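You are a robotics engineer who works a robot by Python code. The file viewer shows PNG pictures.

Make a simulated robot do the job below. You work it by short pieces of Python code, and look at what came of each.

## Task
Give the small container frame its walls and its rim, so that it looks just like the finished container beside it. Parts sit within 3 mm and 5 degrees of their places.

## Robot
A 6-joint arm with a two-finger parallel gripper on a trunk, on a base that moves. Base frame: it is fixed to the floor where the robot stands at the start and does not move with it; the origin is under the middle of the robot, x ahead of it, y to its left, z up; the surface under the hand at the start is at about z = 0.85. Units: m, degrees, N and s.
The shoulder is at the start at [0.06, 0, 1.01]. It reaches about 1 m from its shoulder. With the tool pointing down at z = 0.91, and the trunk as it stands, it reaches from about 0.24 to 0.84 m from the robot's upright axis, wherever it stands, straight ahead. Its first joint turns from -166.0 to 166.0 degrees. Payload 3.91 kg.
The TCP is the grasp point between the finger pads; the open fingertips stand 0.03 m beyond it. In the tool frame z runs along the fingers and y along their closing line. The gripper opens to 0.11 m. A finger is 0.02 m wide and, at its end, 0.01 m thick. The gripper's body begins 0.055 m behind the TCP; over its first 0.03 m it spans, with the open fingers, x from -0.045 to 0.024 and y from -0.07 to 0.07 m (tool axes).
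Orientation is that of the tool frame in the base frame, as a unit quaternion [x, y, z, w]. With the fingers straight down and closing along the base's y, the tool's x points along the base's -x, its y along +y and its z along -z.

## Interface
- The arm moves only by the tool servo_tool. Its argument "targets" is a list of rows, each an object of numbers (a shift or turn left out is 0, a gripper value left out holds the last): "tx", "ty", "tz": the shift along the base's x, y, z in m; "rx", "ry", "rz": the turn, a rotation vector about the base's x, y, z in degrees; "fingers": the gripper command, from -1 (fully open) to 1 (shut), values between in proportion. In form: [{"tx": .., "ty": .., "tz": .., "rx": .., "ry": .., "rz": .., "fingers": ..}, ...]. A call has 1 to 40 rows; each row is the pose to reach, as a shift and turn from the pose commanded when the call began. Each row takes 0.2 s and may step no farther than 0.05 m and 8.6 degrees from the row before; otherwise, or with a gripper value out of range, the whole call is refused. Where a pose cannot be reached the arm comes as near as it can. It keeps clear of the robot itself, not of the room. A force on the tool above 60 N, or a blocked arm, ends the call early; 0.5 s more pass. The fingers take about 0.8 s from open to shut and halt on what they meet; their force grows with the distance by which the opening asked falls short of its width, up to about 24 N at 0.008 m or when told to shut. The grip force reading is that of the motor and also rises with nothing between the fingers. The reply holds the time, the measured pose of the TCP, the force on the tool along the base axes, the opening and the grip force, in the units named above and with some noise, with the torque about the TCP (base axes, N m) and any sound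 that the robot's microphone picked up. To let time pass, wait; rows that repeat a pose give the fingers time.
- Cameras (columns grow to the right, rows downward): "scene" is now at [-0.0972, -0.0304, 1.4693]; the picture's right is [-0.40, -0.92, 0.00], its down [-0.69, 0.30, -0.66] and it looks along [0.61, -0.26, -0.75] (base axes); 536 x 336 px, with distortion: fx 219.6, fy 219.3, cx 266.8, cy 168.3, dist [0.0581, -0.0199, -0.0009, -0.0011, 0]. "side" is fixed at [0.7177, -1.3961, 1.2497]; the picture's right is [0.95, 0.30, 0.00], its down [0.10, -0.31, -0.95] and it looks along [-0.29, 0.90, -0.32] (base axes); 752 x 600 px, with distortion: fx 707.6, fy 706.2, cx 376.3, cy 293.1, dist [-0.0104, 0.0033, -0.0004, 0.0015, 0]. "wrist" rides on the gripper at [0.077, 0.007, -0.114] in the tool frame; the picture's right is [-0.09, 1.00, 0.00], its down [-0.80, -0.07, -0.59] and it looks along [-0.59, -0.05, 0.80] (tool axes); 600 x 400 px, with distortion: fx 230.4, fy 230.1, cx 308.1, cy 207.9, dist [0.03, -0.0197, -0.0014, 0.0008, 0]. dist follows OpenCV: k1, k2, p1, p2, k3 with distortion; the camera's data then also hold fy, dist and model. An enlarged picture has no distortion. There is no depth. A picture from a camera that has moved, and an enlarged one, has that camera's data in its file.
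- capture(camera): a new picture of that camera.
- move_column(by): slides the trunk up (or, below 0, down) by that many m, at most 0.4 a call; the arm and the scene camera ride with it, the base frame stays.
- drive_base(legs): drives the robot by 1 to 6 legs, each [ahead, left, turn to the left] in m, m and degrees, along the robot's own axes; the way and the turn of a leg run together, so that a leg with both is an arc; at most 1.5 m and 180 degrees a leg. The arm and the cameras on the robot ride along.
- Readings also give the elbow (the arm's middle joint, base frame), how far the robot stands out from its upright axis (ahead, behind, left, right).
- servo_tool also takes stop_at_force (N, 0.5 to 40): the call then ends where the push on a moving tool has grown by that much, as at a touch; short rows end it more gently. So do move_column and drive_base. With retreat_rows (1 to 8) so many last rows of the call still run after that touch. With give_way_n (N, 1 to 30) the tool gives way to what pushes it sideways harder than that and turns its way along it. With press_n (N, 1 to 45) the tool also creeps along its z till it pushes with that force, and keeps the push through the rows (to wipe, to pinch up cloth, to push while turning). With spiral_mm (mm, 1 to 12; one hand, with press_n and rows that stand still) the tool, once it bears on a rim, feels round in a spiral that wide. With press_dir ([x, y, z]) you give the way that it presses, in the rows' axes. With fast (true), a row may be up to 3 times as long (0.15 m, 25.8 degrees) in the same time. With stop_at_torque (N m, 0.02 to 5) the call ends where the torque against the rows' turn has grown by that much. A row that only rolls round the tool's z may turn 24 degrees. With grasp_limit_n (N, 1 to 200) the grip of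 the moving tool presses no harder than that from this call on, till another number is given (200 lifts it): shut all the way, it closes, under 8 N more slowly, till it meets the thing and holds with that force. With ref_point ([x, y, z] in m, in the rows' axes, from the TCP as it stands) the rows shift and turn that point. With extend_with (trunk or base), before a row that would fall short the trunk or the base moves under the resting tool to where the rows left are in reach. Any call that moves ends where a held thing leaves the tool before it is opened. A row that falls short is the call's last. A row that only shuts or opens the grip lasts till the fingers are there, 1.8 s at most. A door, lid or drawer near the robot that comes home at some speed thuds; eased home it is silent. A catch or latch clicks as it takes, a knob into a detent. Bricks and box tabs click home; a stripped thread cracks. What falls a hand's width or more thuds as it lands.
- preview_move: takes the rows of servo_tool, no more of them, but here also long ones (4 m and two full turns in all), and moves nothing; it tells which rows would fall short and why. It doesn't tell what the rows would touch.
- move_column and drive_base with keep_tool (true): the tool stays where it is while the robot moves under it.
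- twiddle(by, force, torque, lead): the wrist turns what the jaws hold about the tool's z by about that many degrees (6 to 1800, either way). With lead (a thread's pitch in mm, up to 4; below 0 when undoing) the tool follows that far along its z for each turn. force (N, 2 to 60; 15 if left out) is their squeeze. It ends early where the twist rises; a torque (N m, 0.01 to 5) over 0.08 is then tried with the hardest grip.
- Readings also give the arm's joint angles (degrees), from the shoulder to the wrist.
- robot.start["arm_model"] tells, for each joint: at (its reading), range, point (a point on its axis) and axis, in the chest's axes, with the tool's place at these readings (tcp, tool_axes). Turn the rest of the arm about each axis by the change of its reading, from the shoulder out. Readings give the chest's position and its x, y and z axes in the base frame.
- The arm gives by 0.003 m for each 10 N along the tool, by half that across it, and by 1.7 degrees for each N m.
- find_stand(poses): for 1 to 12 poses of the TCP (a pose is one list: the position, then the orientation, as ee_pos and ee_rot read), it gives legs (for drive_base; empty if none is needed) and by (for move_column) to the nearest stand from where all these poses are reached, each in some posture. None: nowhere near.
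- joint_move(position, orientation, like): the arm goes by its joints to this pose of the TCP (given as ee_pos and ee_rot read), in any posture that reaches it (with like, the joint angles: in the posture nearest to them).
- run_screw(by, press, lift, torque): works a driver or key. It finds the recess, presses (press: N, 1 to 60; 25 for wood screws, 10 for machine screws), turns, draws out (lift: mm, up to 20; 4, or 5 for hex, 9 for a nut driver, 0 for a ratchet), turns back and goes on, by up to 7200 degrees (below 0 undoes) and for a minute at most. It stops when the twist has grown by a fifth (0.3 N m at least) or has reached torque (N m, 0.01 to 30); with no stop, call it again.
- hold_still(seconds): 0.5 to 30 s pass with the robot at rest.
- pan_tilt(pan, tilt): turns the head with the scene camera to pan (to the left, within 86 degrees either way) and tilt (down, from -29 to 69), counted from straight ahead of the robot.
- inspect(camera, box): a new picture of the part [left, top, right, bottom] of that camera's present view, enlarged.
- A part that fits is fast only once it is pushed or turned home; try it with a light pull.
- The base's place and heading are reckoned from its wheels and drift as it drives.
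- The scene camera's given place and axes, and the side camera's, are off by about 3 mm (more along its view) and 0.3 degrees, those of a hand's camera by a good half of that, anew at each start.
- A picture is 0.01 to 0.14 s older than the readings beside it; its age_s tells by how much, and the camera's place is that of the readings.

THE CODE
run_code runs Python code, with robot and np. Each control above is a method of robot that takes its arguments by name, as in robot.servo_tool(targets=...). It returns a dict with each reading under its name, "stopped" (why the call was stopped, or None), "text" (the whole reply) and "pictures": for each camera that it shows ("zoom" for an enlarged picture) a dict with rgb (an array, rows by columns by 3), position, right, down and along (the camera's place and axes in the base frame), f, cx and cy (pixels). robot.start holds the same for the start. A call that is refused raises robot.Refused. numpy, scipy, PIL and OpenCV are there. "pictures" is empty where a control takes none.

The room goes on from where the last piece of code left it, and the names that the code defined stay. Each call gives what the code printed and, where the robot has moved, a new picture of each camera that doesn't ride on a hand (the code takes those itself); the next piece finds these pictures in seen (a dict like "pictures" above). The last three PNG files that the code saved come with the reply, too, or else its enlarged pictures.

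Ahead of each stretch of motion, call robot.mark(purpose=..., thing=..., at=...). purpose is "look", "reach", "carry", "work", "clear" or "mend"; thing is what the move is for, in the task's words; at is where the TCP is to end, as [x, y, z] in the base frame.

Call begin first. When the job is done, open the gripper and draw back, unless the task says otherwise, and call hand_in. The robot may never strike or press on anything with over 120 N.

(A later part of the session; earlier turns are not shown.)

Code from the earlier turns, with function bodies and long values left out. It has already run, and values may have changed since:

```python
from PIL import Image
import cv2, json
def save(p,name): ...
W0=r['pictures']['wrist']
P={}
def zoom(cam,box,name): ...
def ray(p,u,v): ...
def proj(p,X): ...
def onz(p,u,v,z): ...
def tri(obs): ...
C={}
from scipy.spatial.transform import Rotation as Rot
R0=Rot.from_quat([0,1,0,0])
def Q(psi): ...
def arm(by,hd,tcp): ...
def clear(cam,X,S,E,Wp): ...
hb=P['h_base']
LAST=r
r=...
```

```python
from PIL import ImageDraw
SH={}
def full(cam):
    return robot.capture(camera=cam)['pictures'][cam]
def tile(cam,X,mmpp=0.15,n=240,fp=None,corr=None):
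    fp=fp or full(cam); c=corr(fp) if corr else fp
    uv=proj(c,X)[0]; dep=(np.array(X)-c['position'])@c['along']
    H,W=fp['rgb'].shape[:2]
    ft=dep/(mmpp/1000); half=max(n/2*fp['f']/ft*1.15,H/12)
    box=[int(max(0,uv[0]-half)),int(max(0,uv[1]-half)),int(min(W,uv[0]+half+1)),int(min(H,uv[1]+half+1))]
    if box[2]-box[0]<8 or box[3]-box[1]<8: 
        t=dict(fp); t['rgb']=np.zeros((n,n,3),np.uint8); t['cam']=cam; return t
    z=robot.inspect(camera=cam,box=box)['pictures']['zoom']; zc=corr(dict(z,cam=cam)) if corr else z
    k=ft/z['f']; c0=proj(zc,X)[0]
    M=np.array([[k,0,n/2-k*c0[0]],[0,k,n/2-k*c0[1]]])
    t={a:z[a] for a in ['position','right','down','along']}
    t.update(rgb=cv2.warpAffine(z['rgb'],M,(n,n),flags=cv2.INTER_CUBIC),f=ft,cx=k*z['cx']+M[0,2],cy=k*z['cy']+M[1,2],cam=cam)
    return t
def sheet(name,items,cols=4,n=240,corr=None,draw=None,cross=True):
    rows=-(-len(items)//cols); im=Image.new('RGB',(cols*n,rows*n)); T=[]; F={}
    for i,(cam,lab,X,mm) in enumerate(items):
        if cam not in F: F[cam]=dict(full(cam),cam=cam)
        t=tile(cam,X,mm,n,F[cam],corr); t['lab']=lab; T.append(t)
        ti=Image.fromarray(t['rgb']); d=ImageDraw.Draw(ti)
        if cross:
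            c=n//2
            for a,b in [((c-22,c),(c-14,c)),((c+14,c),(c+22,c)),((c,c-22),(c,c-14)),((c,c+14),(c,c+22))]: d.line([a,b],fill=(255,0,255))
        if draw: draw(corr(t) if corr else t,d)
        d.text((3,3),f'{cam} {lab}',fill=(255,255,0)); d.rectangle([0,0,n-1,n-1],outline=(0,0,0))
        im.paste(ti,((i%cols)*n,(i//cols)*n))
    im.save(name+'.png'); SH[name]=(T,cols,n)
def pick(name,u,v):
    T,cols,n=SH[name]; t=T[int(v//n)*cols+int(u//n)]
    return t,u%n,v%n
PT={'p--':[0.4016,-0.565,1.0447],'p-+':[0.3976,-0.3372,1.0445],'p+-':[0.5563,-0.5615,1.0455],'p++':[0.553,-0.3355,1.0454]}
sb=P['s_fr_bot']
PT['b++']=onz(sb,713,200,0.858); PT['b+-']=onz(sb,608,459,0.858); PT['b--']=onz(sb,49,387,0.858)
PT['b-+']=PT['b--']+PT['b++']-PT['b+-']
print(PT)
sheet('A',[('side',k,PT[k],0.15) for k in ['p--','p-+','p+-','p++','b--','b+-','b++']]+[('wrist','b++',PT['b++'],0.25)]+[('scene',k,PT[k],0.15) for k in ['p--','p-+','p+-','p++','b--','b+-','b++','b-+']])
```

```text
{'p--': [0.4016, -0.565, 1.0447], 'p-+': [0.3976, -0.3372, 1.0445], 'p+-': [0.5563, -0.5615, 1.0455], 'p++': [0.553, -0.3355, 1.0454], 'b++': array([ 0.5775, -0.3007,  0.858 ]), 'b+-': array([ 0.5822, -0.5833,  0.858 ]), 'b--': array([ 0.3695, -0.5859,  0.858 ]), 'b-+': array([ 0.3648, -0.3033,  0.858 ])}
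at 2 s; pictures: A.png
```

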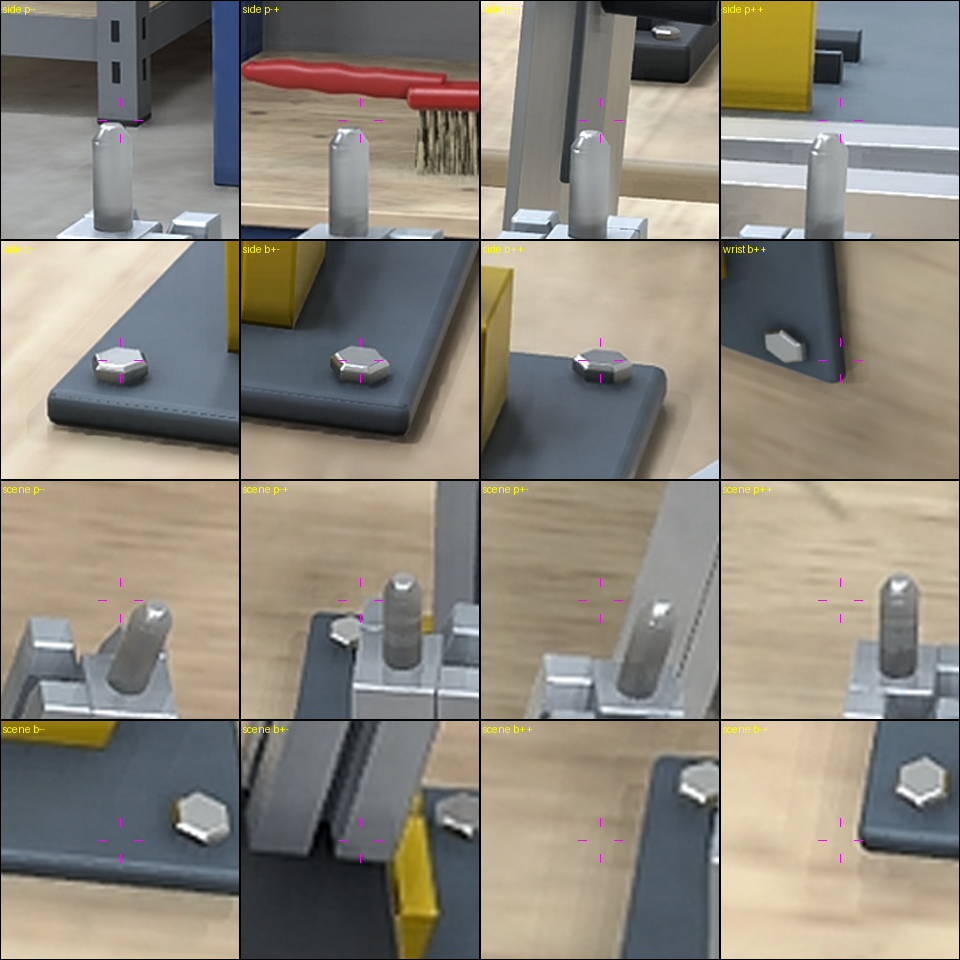

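```python
OBS=[]
def add(name,pts):
    for u,v in pts:
        t,a,b=pick(name,u,v); OBS.append((t['lab'],{k:x for k,x in t.items() if k!='rgb'},a,b))
add('A',[(112,125),(349,130),(590,133),(828,135),(120,358),(360,358),(603,358),(784,347),(157,606),(403,578),(662,604),(899,579),(201,813),(461,811),(703,778),(922,776)])
for k in C: PT['w'+k]=C[k][0]
PT['k++']=np.array([0.6524,0.0411,0.8592]); w=P['w_rack']
PT['k-+']=onz(w,434,58,0.859); PT['k--']=onz(w,197,89,0.859)
off=np.array([0.006,-0.009,0])
sheet('B',[('side',k,PT[k],0.15) for k in ['w1a','w1b','w2a','w2b','w3a','w3b','w4a','w4b']]+[('wrist',k,PT[k]+off,0.2) for k in ['w1a','w1b','w2a','w2b','w3a','w3b','w4a','k++']])
sheet('Cc',[('scene',k,PT[k]+off,0.2) for k in ['w1a','w2a','w3a','w4a','w4b','k--']]+[('wrist',k,PT[k]+off,0.2) for k in ['k--','k-+']]+[('side','k++',PT['k++'],0.15)])
```

```text
at 2 s; pictures: B.png, Cc.png
```

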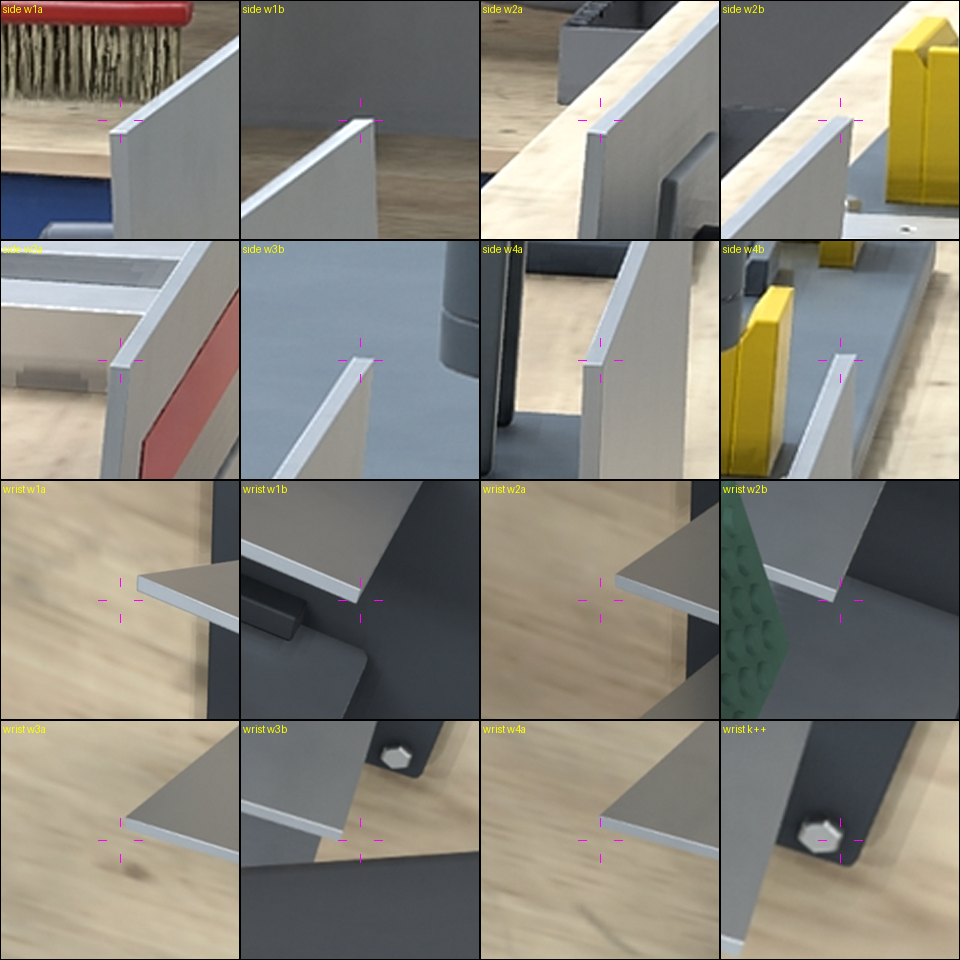

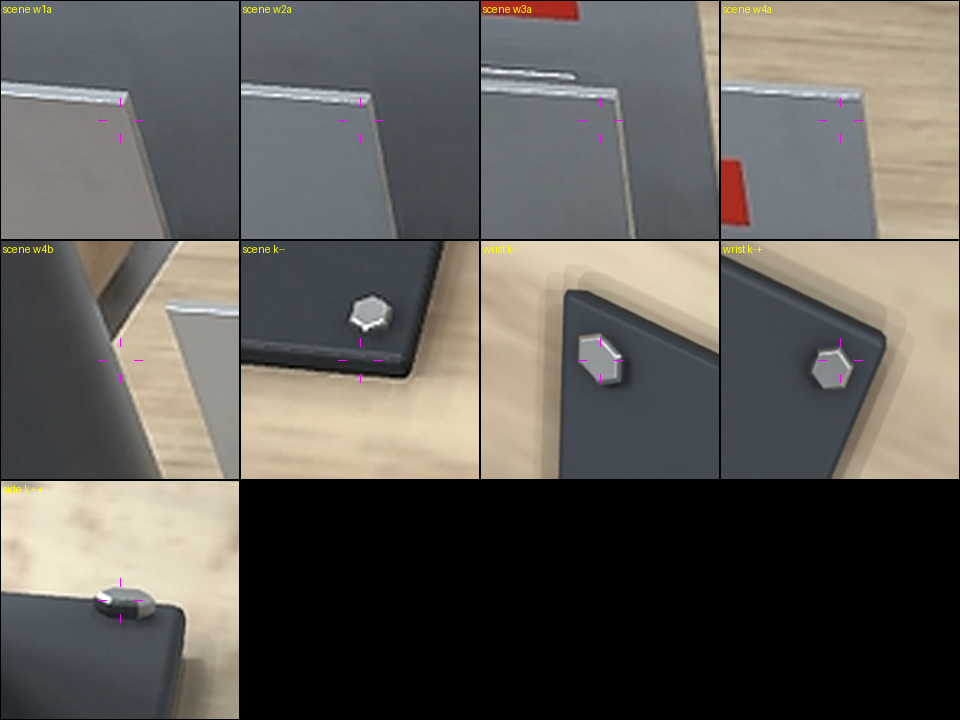

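```python
add('B',[(119,132),(364,119),(597,133),(843,117),(120,366),(364,358),(592,365),(846,355),(138,583),(358,597),(616,579),(835,596),(125,822),(342,834),(601,821),(820,837)])
add('Cc',[(127,97),(371,99),(616,94),(862,95),(167,306),(371,311),(598,356),(831,370),(125,597)])
def pose(r): return np.array(r['ee_pos']),Rot.from_quat(r['ee_rot'])
print(LAST['ee_pos'],LAST['ee_rot'])
# tool pose from the wrist camera's given pose (more digits)
w0=P['w0']; Rw0=np.array([w0['right'],w0['down'],w0['along']]).T
print(R0.inv().apply(w0['position']-np.array(robot.start['ee_pos'])), R0.inv().as_matrix()@Rw0)
w1=P['w1']; Rw1=np.array([w1['right'],w1['down'],w1['along']]).T
p1,q1=pose(LAST); print(q1.inv().apply(w1['position']-p1), q1.inv().as_matrix()@Rw1)
def fingerlines(p,q,wd):
    L=[]
    for s in (-1,1):
        for y in (wd/2,wd/2+0.01):
            a=[[-0.01,s*y,0.012],[-0.01,s*y,0.03],[0.01,s*y,0.03],[0.01,s*y,0.012]]
            L.append(p+q.apply(a))
    return L
def drawer(L,col=(255,60,0)):
    def f(t,d):
        for l in L:
            if np.min((np.atleast_2d(l)-t['position'])@t['along'])<0.02: continue
            d.line([tuple(x) for x in proj(t,l)],fill=col)
    return f
it=[(c,'f%d'%s,p1+q1.apply([0,s*0.06,0.025]),0.15) for c in ['side','wrist'] for s in (-1,1)]
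sheet('D',it,cols=2,n=320,draw=drawer(fingerlines(p1,q1,0.1102)),cross=False)
```

```text
[0.3396, 0.0262, 1.1684] [-0.254, 0.967, -0.001, -0.001]
[ 0.0771  0.008  -0.1159] [[-0.0881 -0.8016 -0.5915]
 [ 0.9961 -0.0704 -0.0529]
 [ 0.0007 -0.5938  0.8046]]
[ 0.076   0.0078 -0.1141] [[-0.0898 -0.8003 -0.5929]
 [ 0.9959 -0.072  -0.0539]
 [ 0.0004 -0.5954  0.8035]]
at 2 s; pictures: D.png
```

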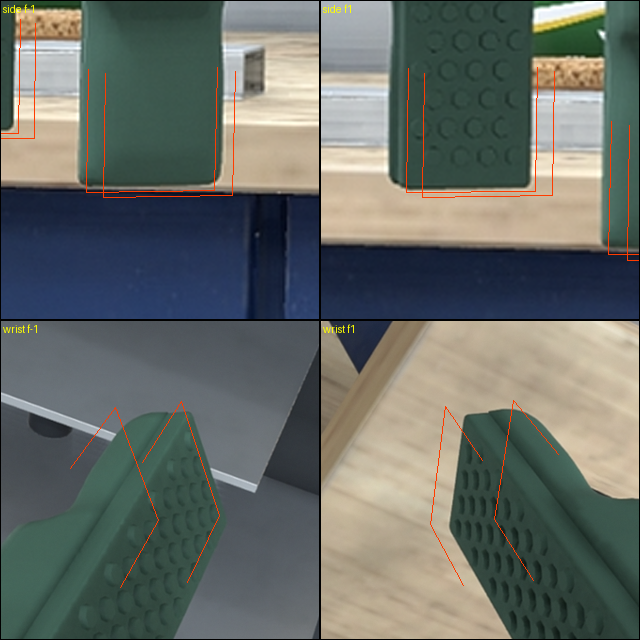

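```python
from scipy.optimize import least_squares
CAMT=np.array([0.077,0.0073,-0.1143]); CAMR=R0.inv().as_matrix()@Rw0
def toolpose(wp):
    Rw=np.array([wp['right'],wp['down'],wp['along']]).T
    q=Rot.from_matrix(Rw@CAMR.T); return np.array(wp['position'])-q.apply(CAMT),q
KN=[]  # (X world, cam, u, v, sigma mm)
def addk(name,u,v,X,s=0.5):
    t,a,b=pick(name,u,v); KN.append((np.array(X),{k:x for k,x in t.items() if k!='rgb'},a,b,s))
tp,tq=toolpose(P['w1']); print(tp,p1)
hw=0.056
addk('D',190,412,tp+tq.apply([0.0097,-hw,0.0297]));addk('D',225,524,tp+tq.apply([-0.0097,-hw,0.0297]))
addk('D',465,414,tp+tq.apply([0.0097,hw,0.0297]));addk('D',450,529,tp+tq.apply([-0.0097,hw,0.0297]))
addk('D',151,185,tp+tq.apply([0,-hw-0.005,0.03]));addk('D',460.5,187,tp+tq.apply([0,hw+0.005,0.03]))
DEL={c:np.zeros(6) for c in ['side','scene','wrist']}
def corr(p,D=None):
    d=(D or DEL)[p['cam']]; R=np.array([p['right'],p['down'],p['along']]).T
    Rn=R@Rot.from_rotvec(d[3:]).as_matrix(); o=dict(p)
    o.update(position=np.array(p['position'])+R@d[:3],right=Rn[:,0],down=Rn[:,1],along=Rn[:,2]); return o
def resid(t,X,u,v,D):
    c=corr(t,D); dep=(X-c['position'])@c['along']
    return (proj(c,X)[0]-[u,v])*dep/c['f']*1000
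def rect(cx,cy,yaw,a,b,z,pre):
    c,s=np.cos(yaw),np.sin(yaw); o={}
    for nx,sx in (('-',-1),('+',1)):
        for ny,sy in (('-',-1),('+',1)):
            o[pre+nx+ny]=np.array([cx+c*sx*a-s*sy*b,cy+s*sx*a+c*sy*b,z])
    return o
G=dict(fx=0.483,fy=-0.458,fyaw=0.015,pa=0.0775,pb=0.1135,pz=1.045,bx=0.48,by=-0.452,byaw=0.015,ba=0.106,bb=0.141,bz=0.858,kx=0.51,ky=-0.09,kyaw=0.015,ka=0.15,kb=0.12,kz=0.858,wz=0.998,Ls=0.146,Ll=0.218)
for i,x in zip('1234',[0.387,0.467,0.56,0.63]): G['wx'+i]=x;G['wy'+i]=-0.092;G['wyaw'+i]=0.015
def model(G):
    o=rect(G['fx'],G['fy'],G['fyaw'],G['pa'],G['pb'],G['pz'],'p')
    o.update(rect(G['bx'],G['by'],G['byaw'],G['ba'],G['bb'],G['bz'],'b'))
    o.update(rect(G['kx'],G['ky'],G['kyaw'],G['ka'],G['kb'],G['kz'],'k'))
    for i in '1234':
        L=G['Ls'] if i in '12' else G['Ll']; u=np.array([-np.sin(G['wyaw'+i]),np.cos(G['wyaw'+i]),0]); c=np.array([G['wx'+i],G['wy'+i],G['wz']])
        o['w'+i+'a']=c-u*L/2;o['w'+i+'b']=c+u*L/2
    if 'rx' in G: o.update(rect(G['rx'],G['ry'],G['ryaw'],G['pa'],G['pb'],G['rz'],'r'))
    return o
def solve(verbose=True):
    global DEL
    ks=list(G)
    def un(x): return dict(zip(ks,x[18:])),{'side':x[:6],'scene':x[6:12],'wrist':x[12:18]}
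    pri=np.r_[[.015,.006,.015],np.radians([.4,.8,.4]),[.003,.003,.004],np.radians([.3]*3),[.0018,.0018,.0024],np.radians([.18]*3)]
    def f(x):
        g,D=un(x); M=model(g); r=[]
        for lab,t,u,v in OBS: r+=list(resid(t,M[lab],u,v,D)/(0.6 if t['cam']=='wrist' else 0.3))
        for X,t,u,v,s in KN: r+=list(resid(t,X,u,v,D)/s)
        return np.r_[r,x[:18]/pri,(g['kz']-g['bz'])/0.002]
    x0=np.r_[DEL['side'],DEL['scene'],DEL['wrist'],[G[k] for k in ks]]
    s=least_squares(f,x0,x_scale=0.001); g,D=un(s.x); G.update(g); DEL=D
    sd=np.sqrt(np.diag(np.linalg.pinv(s.jac.T@s.jac)))
    if verbose:
        for c in D: print(c,D[c][:3]*1000,np.degrees(D[c][3:]))
        print({k:(round(float(g[k]),4),round(float(e*1000),1)) for k,e in zip(ks,sd[18:])})
        M=model(g)
        print([(t['cam'],lab,np.round(resid(t,M[lab],u,v,D),1).tolist()) for lab,t,u,v in OBS if np.abs(resid(t,M[lab],u,v,D)).max()>0.5])
        print([np.round(resid(t,X,u,v,D),1).tolist() for X,t,u,v,_ in KN],'cost',s.cost,len(s.fun))
solve()
```

```text
[0.3404 0.0271 1.1684] [0.3396 0.0262 1.1684]
side [-15.8111   2.8006  -5.527 ] [0.0076 0.6987 0.1743]
scene [-2.2535  4.1644 -0.2901] [-0.2535 -0.0356 -0.4042]
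wrist [-1.6803 -0.2133  0.7924] [-0.0482  0.0411  0.0349]
{'fx': (0.4736, 1.2), 'fy': (-0.454, 1.9), 'fyaw': (0.0024, 2.4), 'pa': (0.0778, 0.4), 'pb': (0.1132, 0.5), 'pz': (1.0418, 0.6), 'bx': (0.4736, 1.2), 'by': (-0.454, 1.9), 'byaw': (0.0026, 2.3), 'ba': (0.1059, 0.5), 'bb': (0.1411, 0.6), 'bz': (0.859, 1.3), 'kx': (0.5127, 0.9), 'ky': (-0.0942, 0.8), 'kyaw': (0.0009, 2.8), 'ka': (0.1458, 0.6), 'kb': (0.1211, 0.5), 'kz': (0.8606, 1.3), 'wz': (0.9967, 0.7), 'Ls': (0.1427, 0.7), 'Ll': (0.2127, 0.9), 'wx1': (0.3853, 0.5), 'wy1': (-0.094, 0.6), 'wyaw1': (0.0027, 3.4), 'wx2': (0.4652, 0.7), 'wy2': (-0.0941, 0.7), 'wyaw2': (0.0028, 3.4), 'wx3': (0.5578, 1.0), 'wy3': (-0.0937, 0.8), 'wyaw3': (0.0028, 2.7), 'wx4': (0.6274, 1.3), 'wy4': (-0.0937, 0.9), 'wyaw4': (0.003, 2.7)}
[]
[[-0.2, -0.1], [0.0, -0.4], [0.1, 0.3], [-0.0, 0.1], [0.0, 0.3], [0.0, -0.1]] cost 10.38958951536467 113
at 2 s; pictures: none, as the robot has not moved
```

```python
M=model(G)
it=[]
for c in ['side','scene']:
    for k in ['--','-+','+-','++']:
        sx=1 if k[0]=='+' else -1; sy=1 if k[1]=='+' else -1
        it.append((c,k,M['p'+k]+[-sx*0.004,-sy*0.004,-0.018],0.13))
sheet('E',it,cols=4,n=250,corr=corr,cross=False)
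it=[('side','w1bot',[0.391,-0.165,0.858],0.15),('side','w3bot',[0.552,-0.2,0.858],0.15),('side','w4bot',[0.632,-0.2,0.858],0.15),('side','w2bot',[0.468,-0.14,0.866],0.2),
('scene','w1bot',[0.391,-0.165,0.858],0.2),('scene','w3bot',[0.552,-0.2,0.858],0.2),('scene','w4bot',[0.632,-0.2,0.858],0.2),('scene','w2bot',[0.46,-0.165,0.858],0.2),
('side','base-+',M['p-+']*[1,1,0]+[0.004,-0.012,0.885],0.15),('side','base++',M['p++']*[1,1,0]+[-0.004,-0.012,0.885],0.15),('side','plate2',[0.467,-0.105,0.97],0.25),('wrist','plate1',[0.38,-0.094,0.975],0.3)]
sheet('F',it,cols=4,n=250,corr=corr)
```

```text
at 2 s; pictures: E.png, F.png
```

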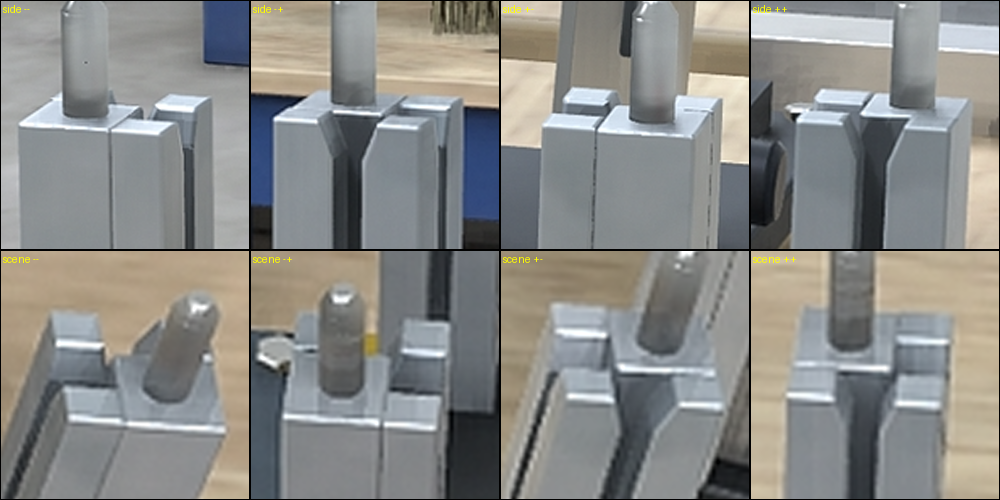

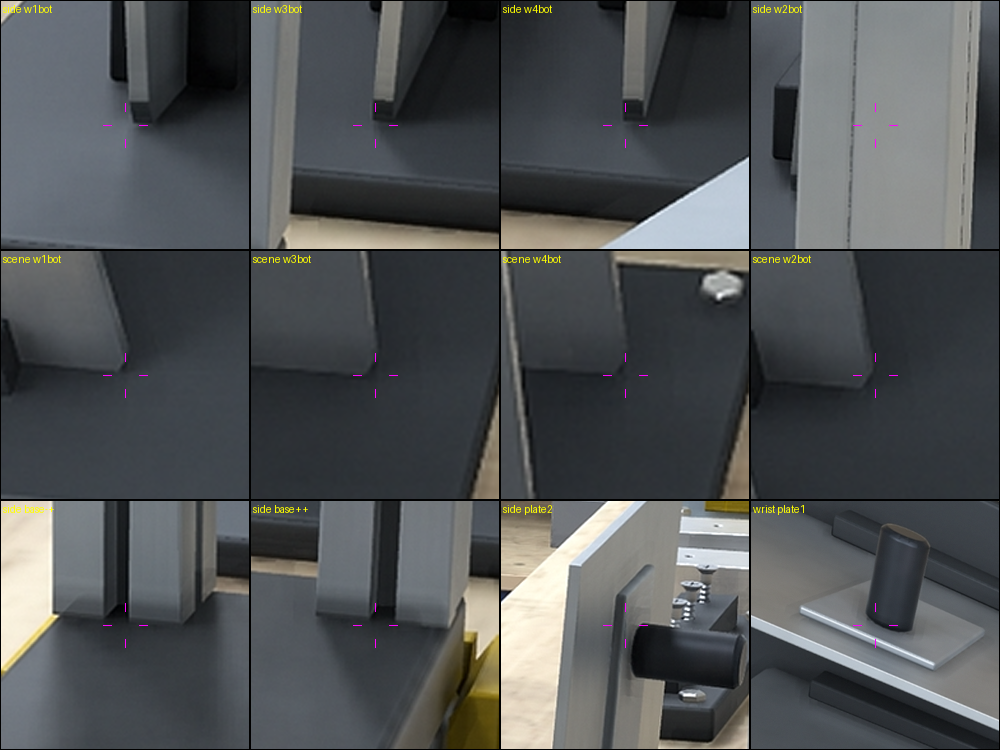

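```python
def onp(name,u,v,ax,val):
    t,a,b=pick(name,u,v); o,d=ray(corr(t),a,b); return o+d*(val-o[ax])/d[ax]
def tris(L):
    ob=[]
    for name,u,v in L:
        t,a,b=pick(name,u,v); ob.append((corr(t),a,b))
    return tri(ob)
for dy in (0.013,0.014,0.015):
    print(dy)
    print(' -+',[np.round((onp('E',u,v,1,M['p-+'][1]-dy)-M['p-+'])*1000,1) for u,v in [(274,122),(333,160),(362,160),(435,120),(319,122),(379,123)]])
    print(' ++',[np.round((onp('E',u,v,1,M['p++'][1]-dy)-M['p++'])*1000,1) for u,v in [(795,122),(856,160),(886,160),(950,130)]])
    print(' scene++',[np.round((onp('E',u,v,0,M['p++'][0]-dy)-M['p++'])*1000,1) for u,v in [(787,397),(848,430),(878,430),(941,403)]])
    print(' scene+-',[np.round((onp('E',u,v,0,M['p+-'][0]-dy)-M['p+-'])*1000,1) for u,v in [(561,398),(620,435),(651,435),(722,404)]])
print('core --',[np.round((onp('E',u,v,1,M['p--'][1]-0.006)-M['p--'])*1000,1) for u,v in [(20,124),(109,130),(166,133)]])
print('core -+ scene',[np.round((onp('E',u,v,0,M['p-+'][0]-0.006)-M['p-+'])*1000,1) for u,v in [(287,419),(381,424),(438,428)]])
print('w1',tris([('F',141,123),('F',120,372)]),'w3',tris([('F',383,121),('F',369,374)]),'w4',tris([('F',633,121),('F',617,373)]))
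print('w2',onp('F',865,386,2,0.857))
print('base',onp('F',116,619,1,M['p-+'][1]-0.014),onp('F',383,620,1,M['p++'][1]-0.014))
print('plate',onp('F',934,668,0,0.3825),onp('F',800,612,0,0.3825), onp('F',621,592,1,-0.094-0.018))
```

```text
0.013
 -+ [array([ -7. , -13. , -16.5]), array([  0.9, -13. , -21. ]), array([  4.8, -13. , -20.7]), array([ 14.6, -13. , -14.9]), array([ -1. , -13. , -16.1]), array([  7.1, -13. , -15.8])]
 ++ [array([-13.1, -13. , -16.3]), array([ -5. , -13. , -20.8]), array([ -1.1, -13. , -20.5]), array([  6.9, -13. , -16.1])]
 scene++ [array([-13. ,   6.7, -15.8]), array([-13. ,  -1.4, -20.3]), array([-13. ,  -5.2, -19.9]), array([-13. , -13.2, -15.1])]
 scene+- [array([-13. ,  13.7, -15.7]), array([-13. ,   4.9, -20.8]), array([-13. ,   1. , -20.4]), array([-13. ,  -6.5, -14.9])]
0.014
 -+ [array([ -6.7, -14. , -16.3]), array([  1.2, -14. , -20.8]), array([  5.1, -14. , -20.5]), array([ 14.8, -14. , -14.7]), array([ -0.7, -14. , -15.9]), array([  7.4, -14. , -15.5])]
 ++ [array([-12.9, -14. , -16.1]), array([ -4.8, -14. , -20.6]), array([ -0.9, -14. , -20.3]), array([  7.1, -14. , -15.9])]
 scene++ [array([-14. ,   6.6, -15.1]), array([-14. ,  -1.4, -19.5]), array([-14. ,  -5.3, -19.2]), array([-14. , -13.2, -14.3])]
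 scene+- [array([-14. ,  13.9, -15. ]), array([-14. ,   5.2, -20.1]), array([-14. ,   1.3, -19.7]), array([-14. ,  -6.2, -14.1])]
0.015
 -+ [array([ -6.4, -15. , -16.1]), array([  1.5, -15. , -20.5]), array([  5.4, -15. , -20.3]), array([ 15.1, -15. , -14.5]), array([ -0.4, -15. , -15.7]), array([  7.7, -15. , -15.3])]
 ++ [array([-12.8, -15. , -15.9]), array([ -4.7, -15. , -20.4]), array([ -0.8, -15. , -20.1]), array([  7.2, -15. , -15.7])]
 scene++ [array([-15. ,   6.5, -14.4]), array([-15. ,  -1.5, -18.8]), array([-15. ,  -5.4, -18.5]), array([-15. , -13.3, -13.6])]
 scene+- [array([-15. ,  14.2, -14.3]), array([-15. ,   5.5, -19.3]), array([-15. ,   1.6, -19. ]), array([-15. ,  -5.8, -13.4])]
core -- [array([ -6.8,  -6. , -16.2]), array([  5.4,  -6. , -16.1]), array([ 13.2,  -6. , -15.9])]
core -+ scene [array([ -6. ,   6.4, -17.5]), array([ -6. ,  -5.7, -17. ]), array([ -6. , -13.1, -16.9])]
w1 (array([ 0.3926, -0.1633,  0.8576]), [0.6, 0.6]) w3 (array([ 0.5527, -0.1986,  0.858 ]), [0.4, 0.4]) w4 (array([ 0.6328, -0.1982,  0.858 ]), [0.2, 0.2])
w2 [ 0.4578 -0.1634  0.857 ]
base [ 0.3986 -0.3549  0.8866] [ 0.5486 -0.3545  0.8867]
plate [ 0.3825 -0.0738  0.9818] [ 0.3825 -0.1121  0.9831] [ 0.4669 -0.112   0.9798]
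at 2 s; pictures: none, as the robot has not moved
```

```python
CMD=[tp.copy(),tq]; FING=[-1.0]
def fo(w): return 1-2*w/0.11
def curve(W,rad=0.05):
    W=[np.array(x,float) for x in W]; pts=[W[0]]
    for i in range(1,len(W)-1):
        a,b,c=W[i-1],W[i],W[i+1]; la,lc=np.linalg.norm(b-a),np.linalg.norm(c-b)
        rr=rad[i-1] if np.ndim(rad) else rad
        ra=min(rr,la*(1 if i==1 else .5)); rc=min(rr,lc*(1 if i==len(W)-2 else .5))
        s,e=b+(a-b)/la*ra,b+(c-b)/lc*rc
        for t in np.linspace(0,1,25): pts.append((1-t)**2*s+2*t*(1-t)*b+t*t*e)
    pts.append(W[-1]); pts=np.array(pts)
    s=np.r_[0,np.cumsum(np.linalg.norm(np.diff(pts,axis=0),axis=1))]
    return pts,s
def sm(x): x=np.clip(x,0,1); return x*x*(3-2*x)
def plan(W,q=None,w=None,v=0.14,rad=0.05,qspan=(0,1),fspan=(0,0.7),nmin=2):
    pts,s=curve([CMD[0]]+list(W),rad); L=s[-1]; q=CMD[1] if q is None else q
    rv=(q*CMD[1].inv()).as_rotvec(degrees=True); f1=FING[0] if w is None else fo(w)
    n=max(nmin,int(np.ceil(L/(v*0.2))))
    while True:
        u=np.arange(1,n+1)/n; u=0.75*sm(u)+0.25*u
        X=np.stack([np.interp(u*L,s,pts[:,k]) for k in range(3)],1)-CMD[0]
        a=np.clip((u-qspan[0])/(qspan[1]-qspan[0]),0,1); a=0.5*a+0.5*sm(a)
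        Rv=a[:,None]*rv; F=FING[0]+(f1-FING[0])*np.clip((u-fspan[0])/(fspan[1]-fspan[0]),0,1)
        if np.linalg.norm(np.diff(np.r_[[[0,0,0]],X],axis=0),axis=1).max()<0.047 and np.linalg.norm(np.diff(np.r_[[[0,0,0]],Rv],axis=0),axis=1).max()<8.3: break
        n+=1
    return [dict(tx=float(x[0]),ty=float(x[1]),tz=float(x[2]),rx=float(r[0]),ry=float(r[1]),rz=float(r[2]),fingers=float(f)) for x,r,f in zip(X,Rv,F)]
def state(show=True):
    wp=full('wrist'); p,q=toolpose(wp)
    if show: print('tool',p,'err mm',np.round((p-CMD[0])*1000,1),'rot err',np.round((q*CMD[1].inv()).as_rotvec(degrees=True),2))
    return p,q
def run(rows,**kw):
    global LAST
    r=robot.servo_tool(targets=rows,**kw); LAST=r; l=rows[-1]
    if r['stopped']:
        p,q=state(False); CMD[0],CMD[1]=p,q
    else:
        CMD[0]=CMD[0]+[l.get('tx',0),l.get('ty',0),l.get('tz',0)]; CMD[1]=Rot.from_rotvec([l.get('rx',0),l.get('ry',0),l.get('rz',0)],degrees=True)*CMD[1]
    FING[0]=l.get('fingers',FING[0])
    print('n',len(rows),'stopped',r['stopped'],'t',r['time_s'],'pos',r['ee_pos'],'F',r['wrist_force'],'M',r['moment'],'w',r['grip_width'],'ff',r['finger_force'],'j',r['joint angles'],{k:r[k] for k in r if 'sound' in k or 'mean' in k})
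    state(); return r
g1=np.array([0.3922,-0.094,1.0147])
rows=plan([g1+[0,0,0.10],g1],q=Q(90.15),w=0.04,rad=0.06,qspan=(0,0.8))
print(robot.preview_move(targets=rows)['text'])
robot.mark(purpose='reach',thing='first end wall',at=g1.tolist())
r=run(rows); print(r['text'])
save(full('wrist'),'w.png')
tp,tq=state(False)
it=[('side','tips',tp+[0,0,-0.025],0.25),('scene','tips',tp+[0,0,-0.025],0.25),('wrist','tips',tp+[0,0,-0.025],0.25)]
sheet('D',it,cols=3,n=320,corr=corr,draw=drawer(fingerlines(tp,tq,r['grip_width']+0.0018)),cross=False)
```

```text
every row is in reach
n 16 stopped None t 5.8 pos [0.3907, -0.0955, 1.015] F [-0.2, 0.1, 0.3] M [-0.04, 0.01, -0.01] w 0.0399 ff 0.0 j [-9.2, 17.9, 0.0, 100.3, 0.2, 62.0, -51.7] {}
tool [ 0.3913 -0.0953  1.0158] err mm [-0.9 -1.3  1.1] rot err [0.08 0.28 0.12]
time_s: 5.8
ee_pos: [0.3907, -0.0955, 1.015]
ee_rot: [0.708, -0.706, -0.001, 0.001]
wrist_force: [-0.2, 0.1, 0.3]
moment: [-0.04, 0.01, -0.01]
grip_width: 0.0399
finger_force: 0.0
joint angles: [-9.2, 17.9, 0.0, 100.3, 0.2, 62.0, -51.7]
elbow: [0.1231, -0.2311, 1.4372]
joints allow a turn about the tool's z of: [220.0, -120.0]
trunk travel left (down, up): [-0.425, 0.115]
robot x, y, heading: [0.0039, -0.3087, 29.4]
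stands out: [0.505, 0.28, 0.28, 0.28]
chest position: [0.0025, -0.3101, 1.0094]
chest axes: [[0.8716, 0.4903, -0.0006], [-0.4903, 0.8716, -0.0001], [0.0005, 0.0003, 1.0]]
head pan, tilt: [-23.3, 48.4]
at 6 s; pictures: scene, side, w.png, D.png
```

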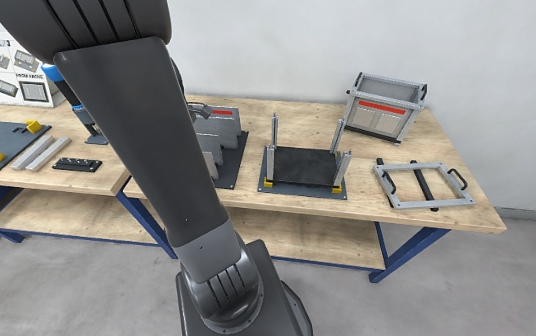

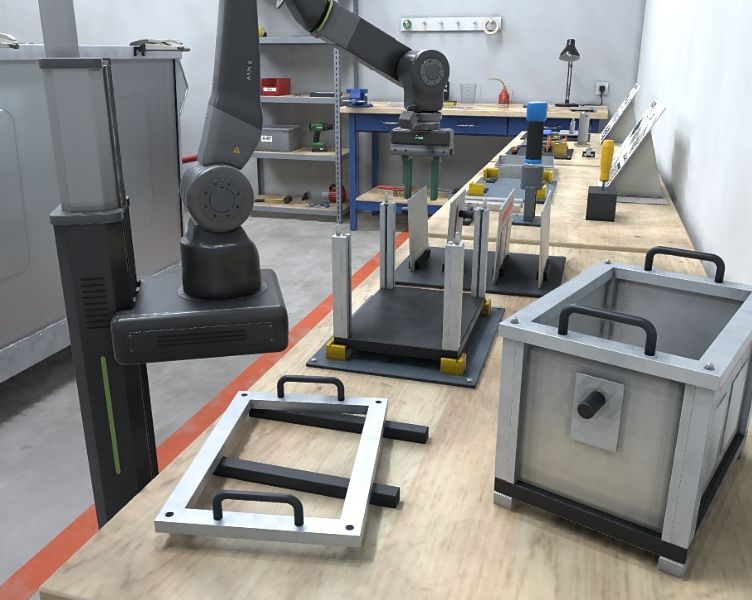

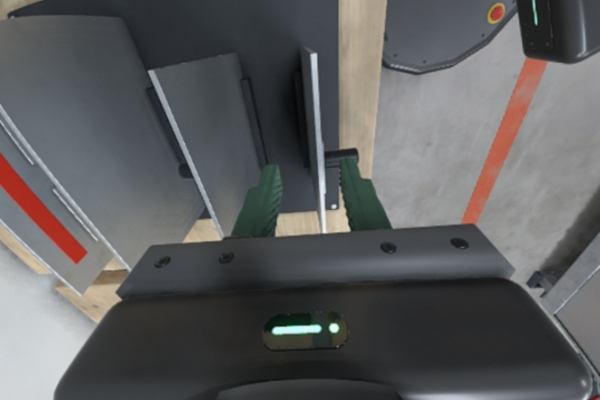

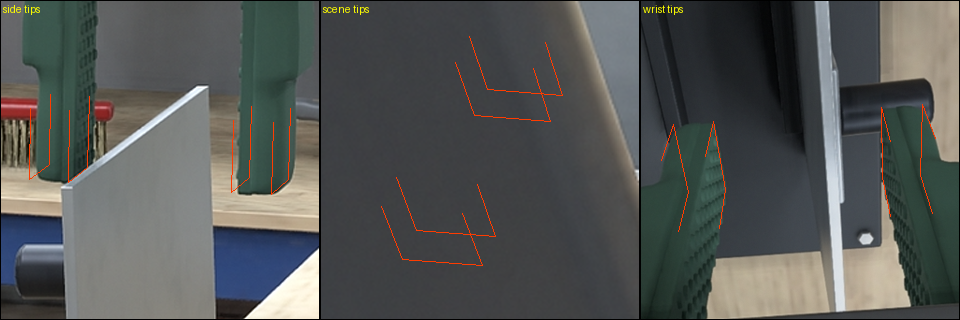

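```python
zoom('scene',[0,25,70,115],'poster')
robot.mark(purpose='reach',thing='first end wall',at=g1.tolist())
r=run([dict(fingers=1.0)])
tp,tq=state(False)
it=[('side','tips',tp+[0,0,-0.025],0.15),('wrist','tips',tp+[0,0,-0.025],0.15),('side','near top',[0.392,-0.165,0.9967],0.15),('side','far top',[0.392,-0.023,0.9967],0.15),('wrist','near top',[0.392,-0.165,0.9967],0.15),('scene','near top',[0.392,-0.165,0.9967],0.15)]
sheet('D',it,cols=3,n=300,corr=corr,draw=drawer(fingerlines(tp,tq,0.003)))
```

```text
poster 3.83 times; it has an f, cx and cy of its own 842.0 1019.0 526.4 (332, 536, 3)
n 1 stopped None t 6.8 pos [0.393, -0.0962, 1.0143] F [0.0, -0.3, -0.2] M [0.01, -0.02, 0.0] w 0.0025 ff 24.0 j [-9.2, 18.0, 0.0, 100.2, 0.1, 61.9, -51.6] {'mean force': [-0.14, 0.3, -0.01]}
tool [ 0.3919 -0.0949  1.0155] err mm [-0.3 -0.9  0.8] rot err [0.07 0.25 0.08]
at 7 s; pictures: scene, side, poster.png, D.png
```

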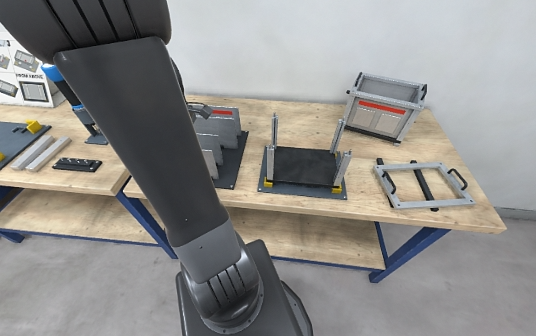

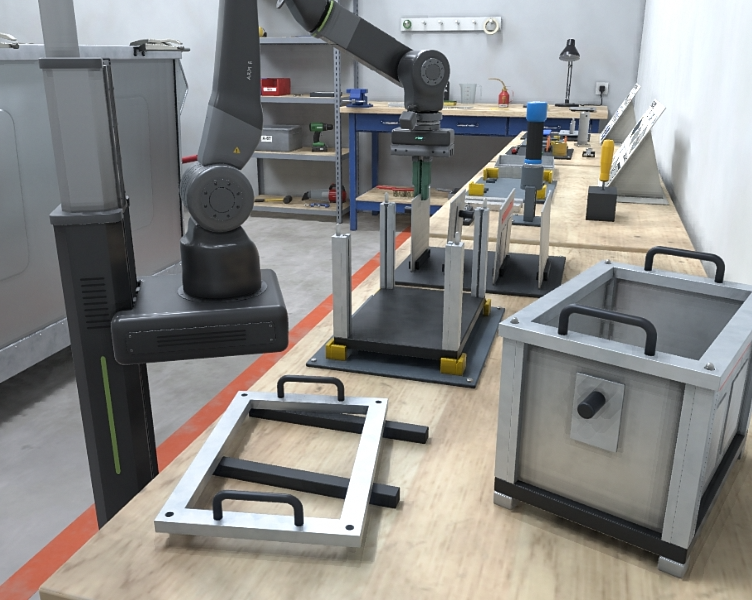

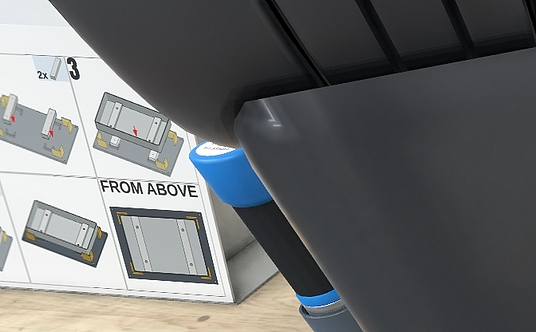

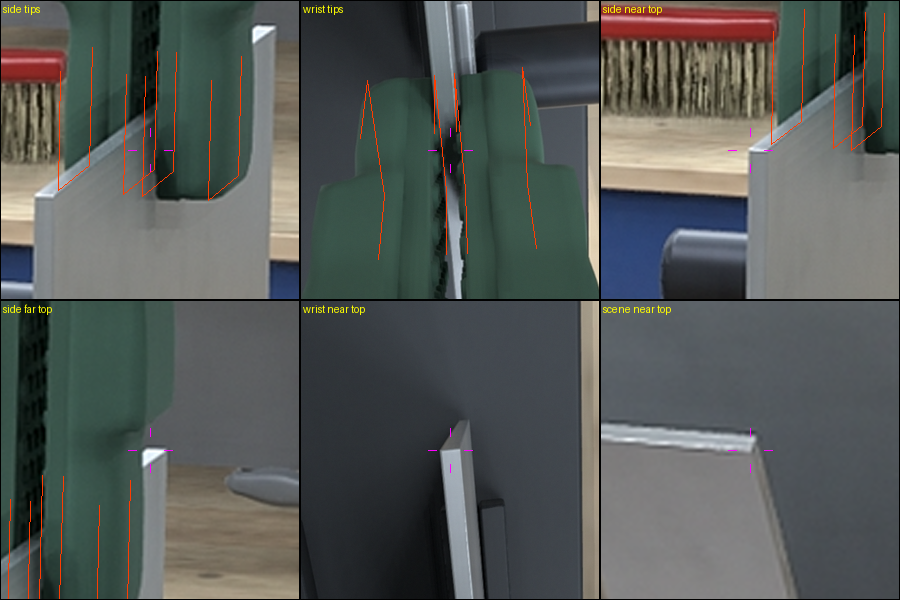

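```python
def fr(x,y,z):
    c,s=np.cos(G['fyaw']),np.sin(G['fyaw']); return np.array([G['fx']+c*x-s*y,G['fy']+s*x+c*y,z])
h1=fr(-0.0005,0.1102,1.205)
rows=plan([[CMD[0][0],CMD[0][1],1.228],h1+[0,0,0.023],h1],q=Q(0.14),rad=[0.075,0.03],qspan=(0.38,0.93),v=0.13)
print(robot.preview_move(targets=rows)['text'])
robot.mark(purpose='carry',thing='first end wall',at=fr(0,0.1102,1.044).tolist())
r=run(rows)
save(full('wrist'),'w.png')
tp,tq=state(False)
def wallpts(c,u,L,H=0.139):
    u=np.array(u,float); z=np.array([0,0,1.]); c=np.array(c)
    return [c-u*L/2,c+u*L/2,c+u*L/2-z*(H-0.003),c+u*(L/2-0.003)-z*H,c-u*(L/2-0.003)-z*H,c-u*L/2-z*(H-0.003),c-u*L/2]
def walllines(c,u,L):
    n=np.cross(u,[0,0,1.]); W=np.array(wallpts(c,u,L)); return [W+n*0.0015,W-n*0.0015]
def pinlines():
    M=model(G); L=[]
    for k in ['--','-+','+-','++']:
        a=np.linspace(0,2*np.pi,17); L.append(M['p'+k]+np.stack([0.0015*np.cos(a),0.0015*np.sin(a),0*a],1))
    for sx in (-1,1):
        for sy in (-1,1):
            for d in (-0.002,0.002):
                L.append([fr(sx*(0.0748+2*d),sy*0.1002,1.026),fr(sx*(0.0748+d),sy*0.1002,1.021),fr(sx*(0.0748+d),sy*0.1002,1.01)])
                L.append([fr(sx*0.0648,sy*(0.1102+2*d),1.026),fr(sx*0.0648,sy*(0.1102+d),1.021),fr(sx*0.0648,sy*(0.1102+d),1.01)])
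    return [np.array(l) for l in L]
ux=fr(1,0,0)-fr(0,0,0); uy=fr(0,1,0)-fr(0,0,0)
wc=fr(0,0.1102,1.205-0.0188)
it=[(c,k,fr(s*0.073,0.1102,1.04),0.14) for c in ['side','scene'] for k,s in (('-',-1),('+',1))]+[('wrist','-',fr(-0.073,0.1102,1.04),0.14),('side','top-',wc-ux*0.071,0.14),('side','top+',wc+ux*0.071,0.14),('scene','top-',wc-ux*0.071,0.14),('wrist','top-',wc-ux*0.071,0.14)]
sheet('H',it,cols=3,n=320,corr=corr,draw=drawer(walllines(wc,ux,0.143)+pinlines()),cross=False)
```

```text
every row is in reach
n 33 stopped stopped in row 14: the held thing left the tool; the commanded pose is now the measured one t 9.9 pos [0.3911, -0.0951, 1.163] F [-0.3, -0.8, 0.5] M [-0.01, -0.01, -0.02] w 0.0 ff 18.5 j [-9.2, 9.6, 0.0, 84.3, 0.1, 86.3, -51.6] {}
tool [ 0.3911 -0.0972  1.1615] err mm [0. 0. 0.] rot err [0. 0. 0.]
at 10 s; pictures: scene, side, w.png, H.png
```

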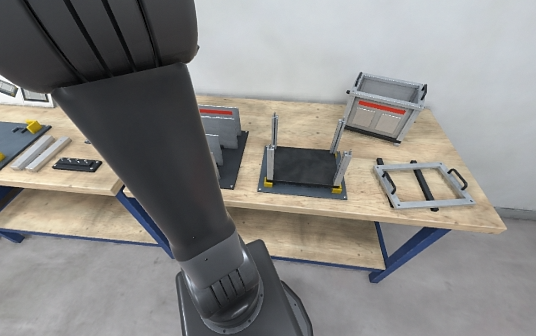

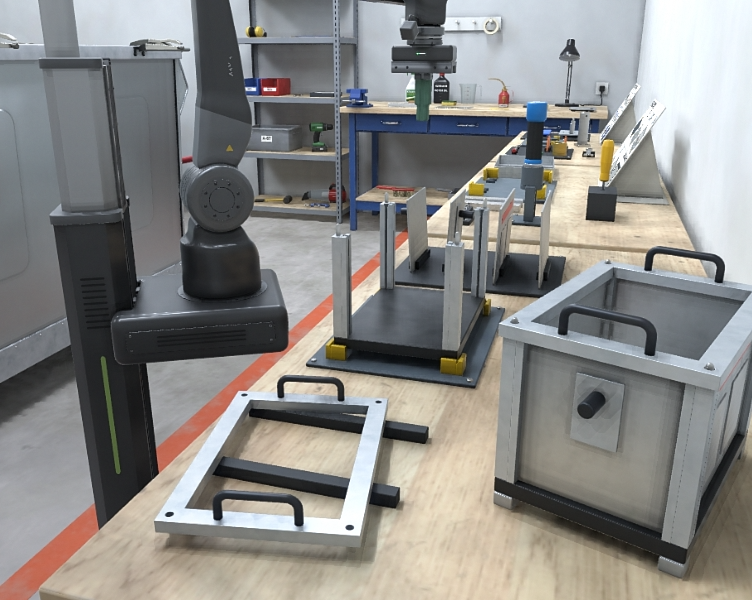

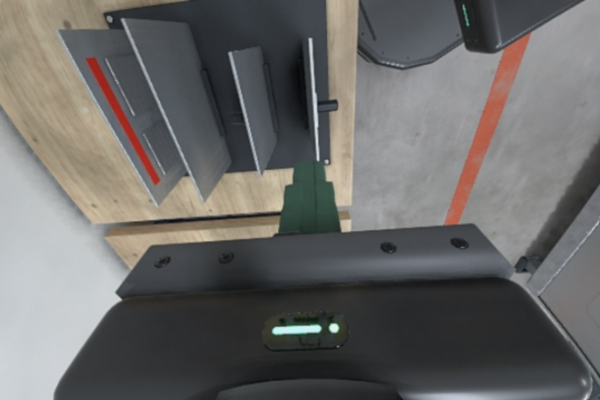

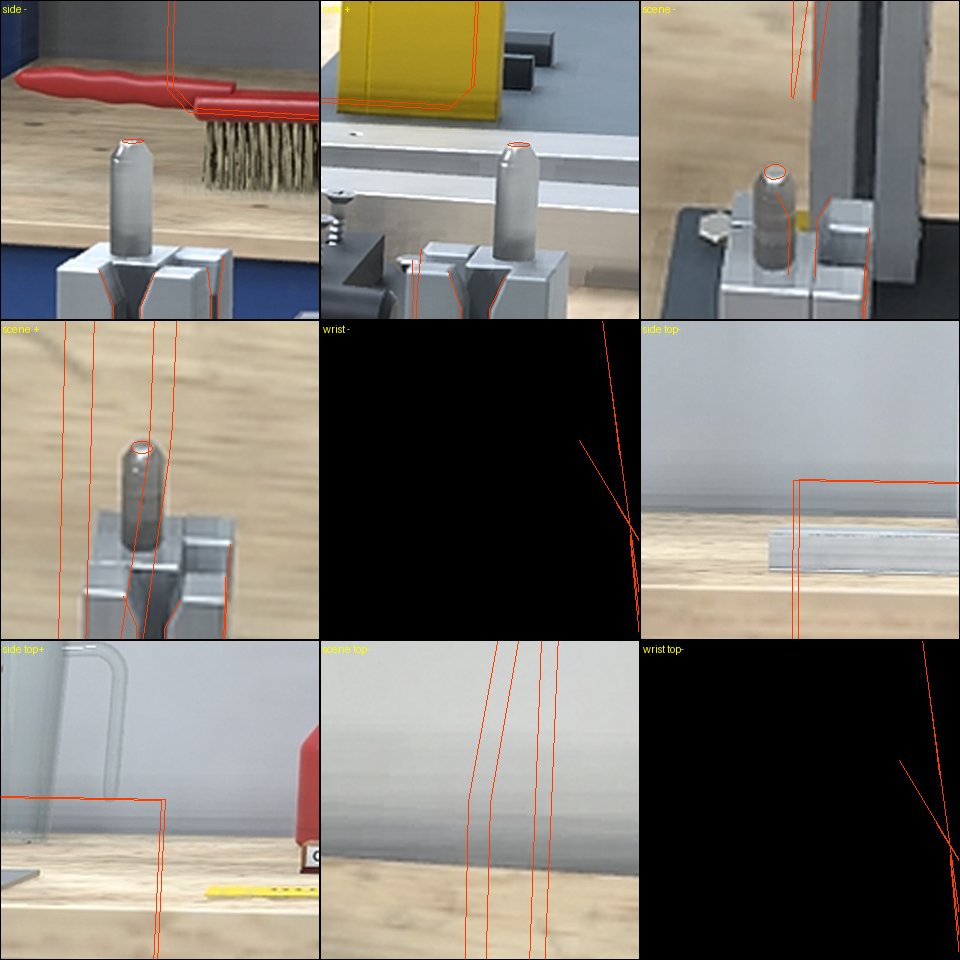

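```python
print(LAST['text'])
print([round(x['tz'],4) for x in rows[:16]])
M=model(G)
it=[('side','w1a',M['w1a'],0.15),('side','w1b',M['w1b'],0.15),('side','w1bot',[0.3926,-0.1633,0.8576],0.15),('wrist','w1a',M['w1a'],0.15),('wrist','w1b',M['w1b'],0.15),('wrist','mid',[0.385,-0.094,0.98],0.25)]
sheet('D',it,cols=3,n=300,corr=corr)
tp,tq=state(False)
sheet('D2',[('side','fingers',tp+[0,0,0.0],0.16),('wrist','fingers',tp+[0,0,-0.01],0.12)],cols=2,n=480,corr=corr,cross=False)
```

```text
time_s: 9.9
ee_pos: [0.3911, -0.0951, 1.163]
ee_rot: [0.708, -0.706, -0.002, 0.001]
wrist_force: [-0.3, -0.8, 0.5]
moment: [-0.01, -0.01, -0.02]
grip_width: 0.0
finger_force: 18.5
joint angles: [-9.2, 9.6, 0.0, 84.3, 0.1, 86.3, -51.6]
elbow: [0.0739, -0.2699, 1.4414]
joints allow a turn about the tool's z of: [220.0, -120.0]
trunk travel left (down, up): [-0.425, 0.115]
robot x, y, heading: [0.0039, -0.3087, 29.4]
stands out: [0.505, 0.28, 0.28, 0.28]
chest position: [0.0025, -0.3101, 1.0094]
chest axes: [[0.8716, 0.4903, -0.0006], [-0.4903, 0.8716, -0.0001], [0.0004, 0.0004, 1.0]]
head pan, tilt: [-23.3, 48.4]
heard: thud
stopped in row 14: the held thing left the tool; the commanded pose is now the measured one
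[0.0044, 0.0106, 0.0185, 0.028, 0.0388, 0.051, 0.0645, 0.079, 0.0945, 0.1108, 0.128, 0.1457, 0.1638, 0.1813, 0.1962, 0.2064]
at 10 s; pictures: D.png, D2.png
```

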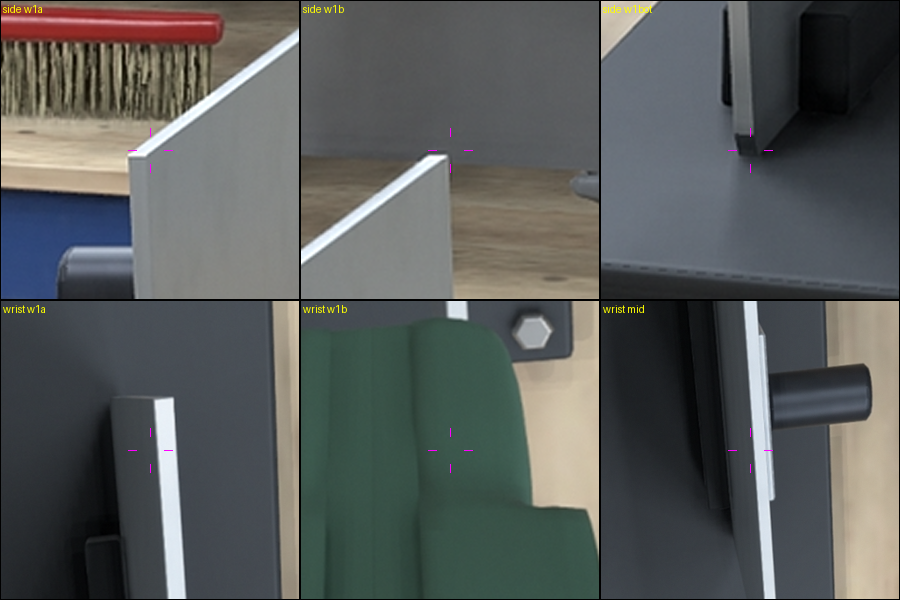

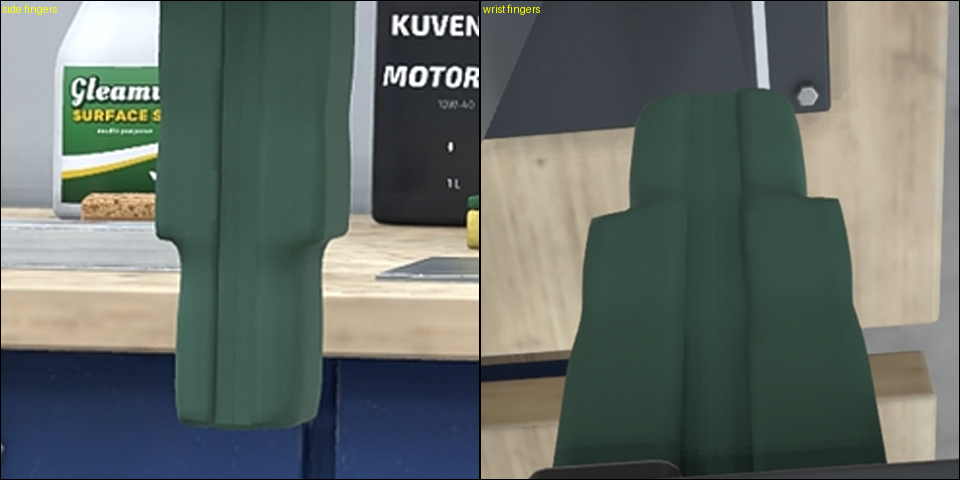

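```python
a=onp('D',164,398,2,0.9967); print('wrist near top',a, 'side',onp('D',138,156,2,0.9967), onp('D',138,156,1,a[1]))
print('plate',onp('D',762,327,2,0.982),onp('D',772,500,2,0.982))
print('bot',onp('D',748,154,2,0.8576))
it=[('scene','w1a',M['w1a'],0.15)]
sheet('D3',it,cols=1,n=300,corr=corr)
```

```text
wrist near top [ 0.3829 -0.1715  0.9967] side [ 0.3848 -0.17    0.9967] [ 0.3851 -0.1715  0.997 ]
plate [ 0.3803 -0.122   0.982 ] [ 0.3803 -0.0818  0.982 ]
bot [ 0.3927 -0.1652  0.8576]
at 10 s; pictures: D3.png
```

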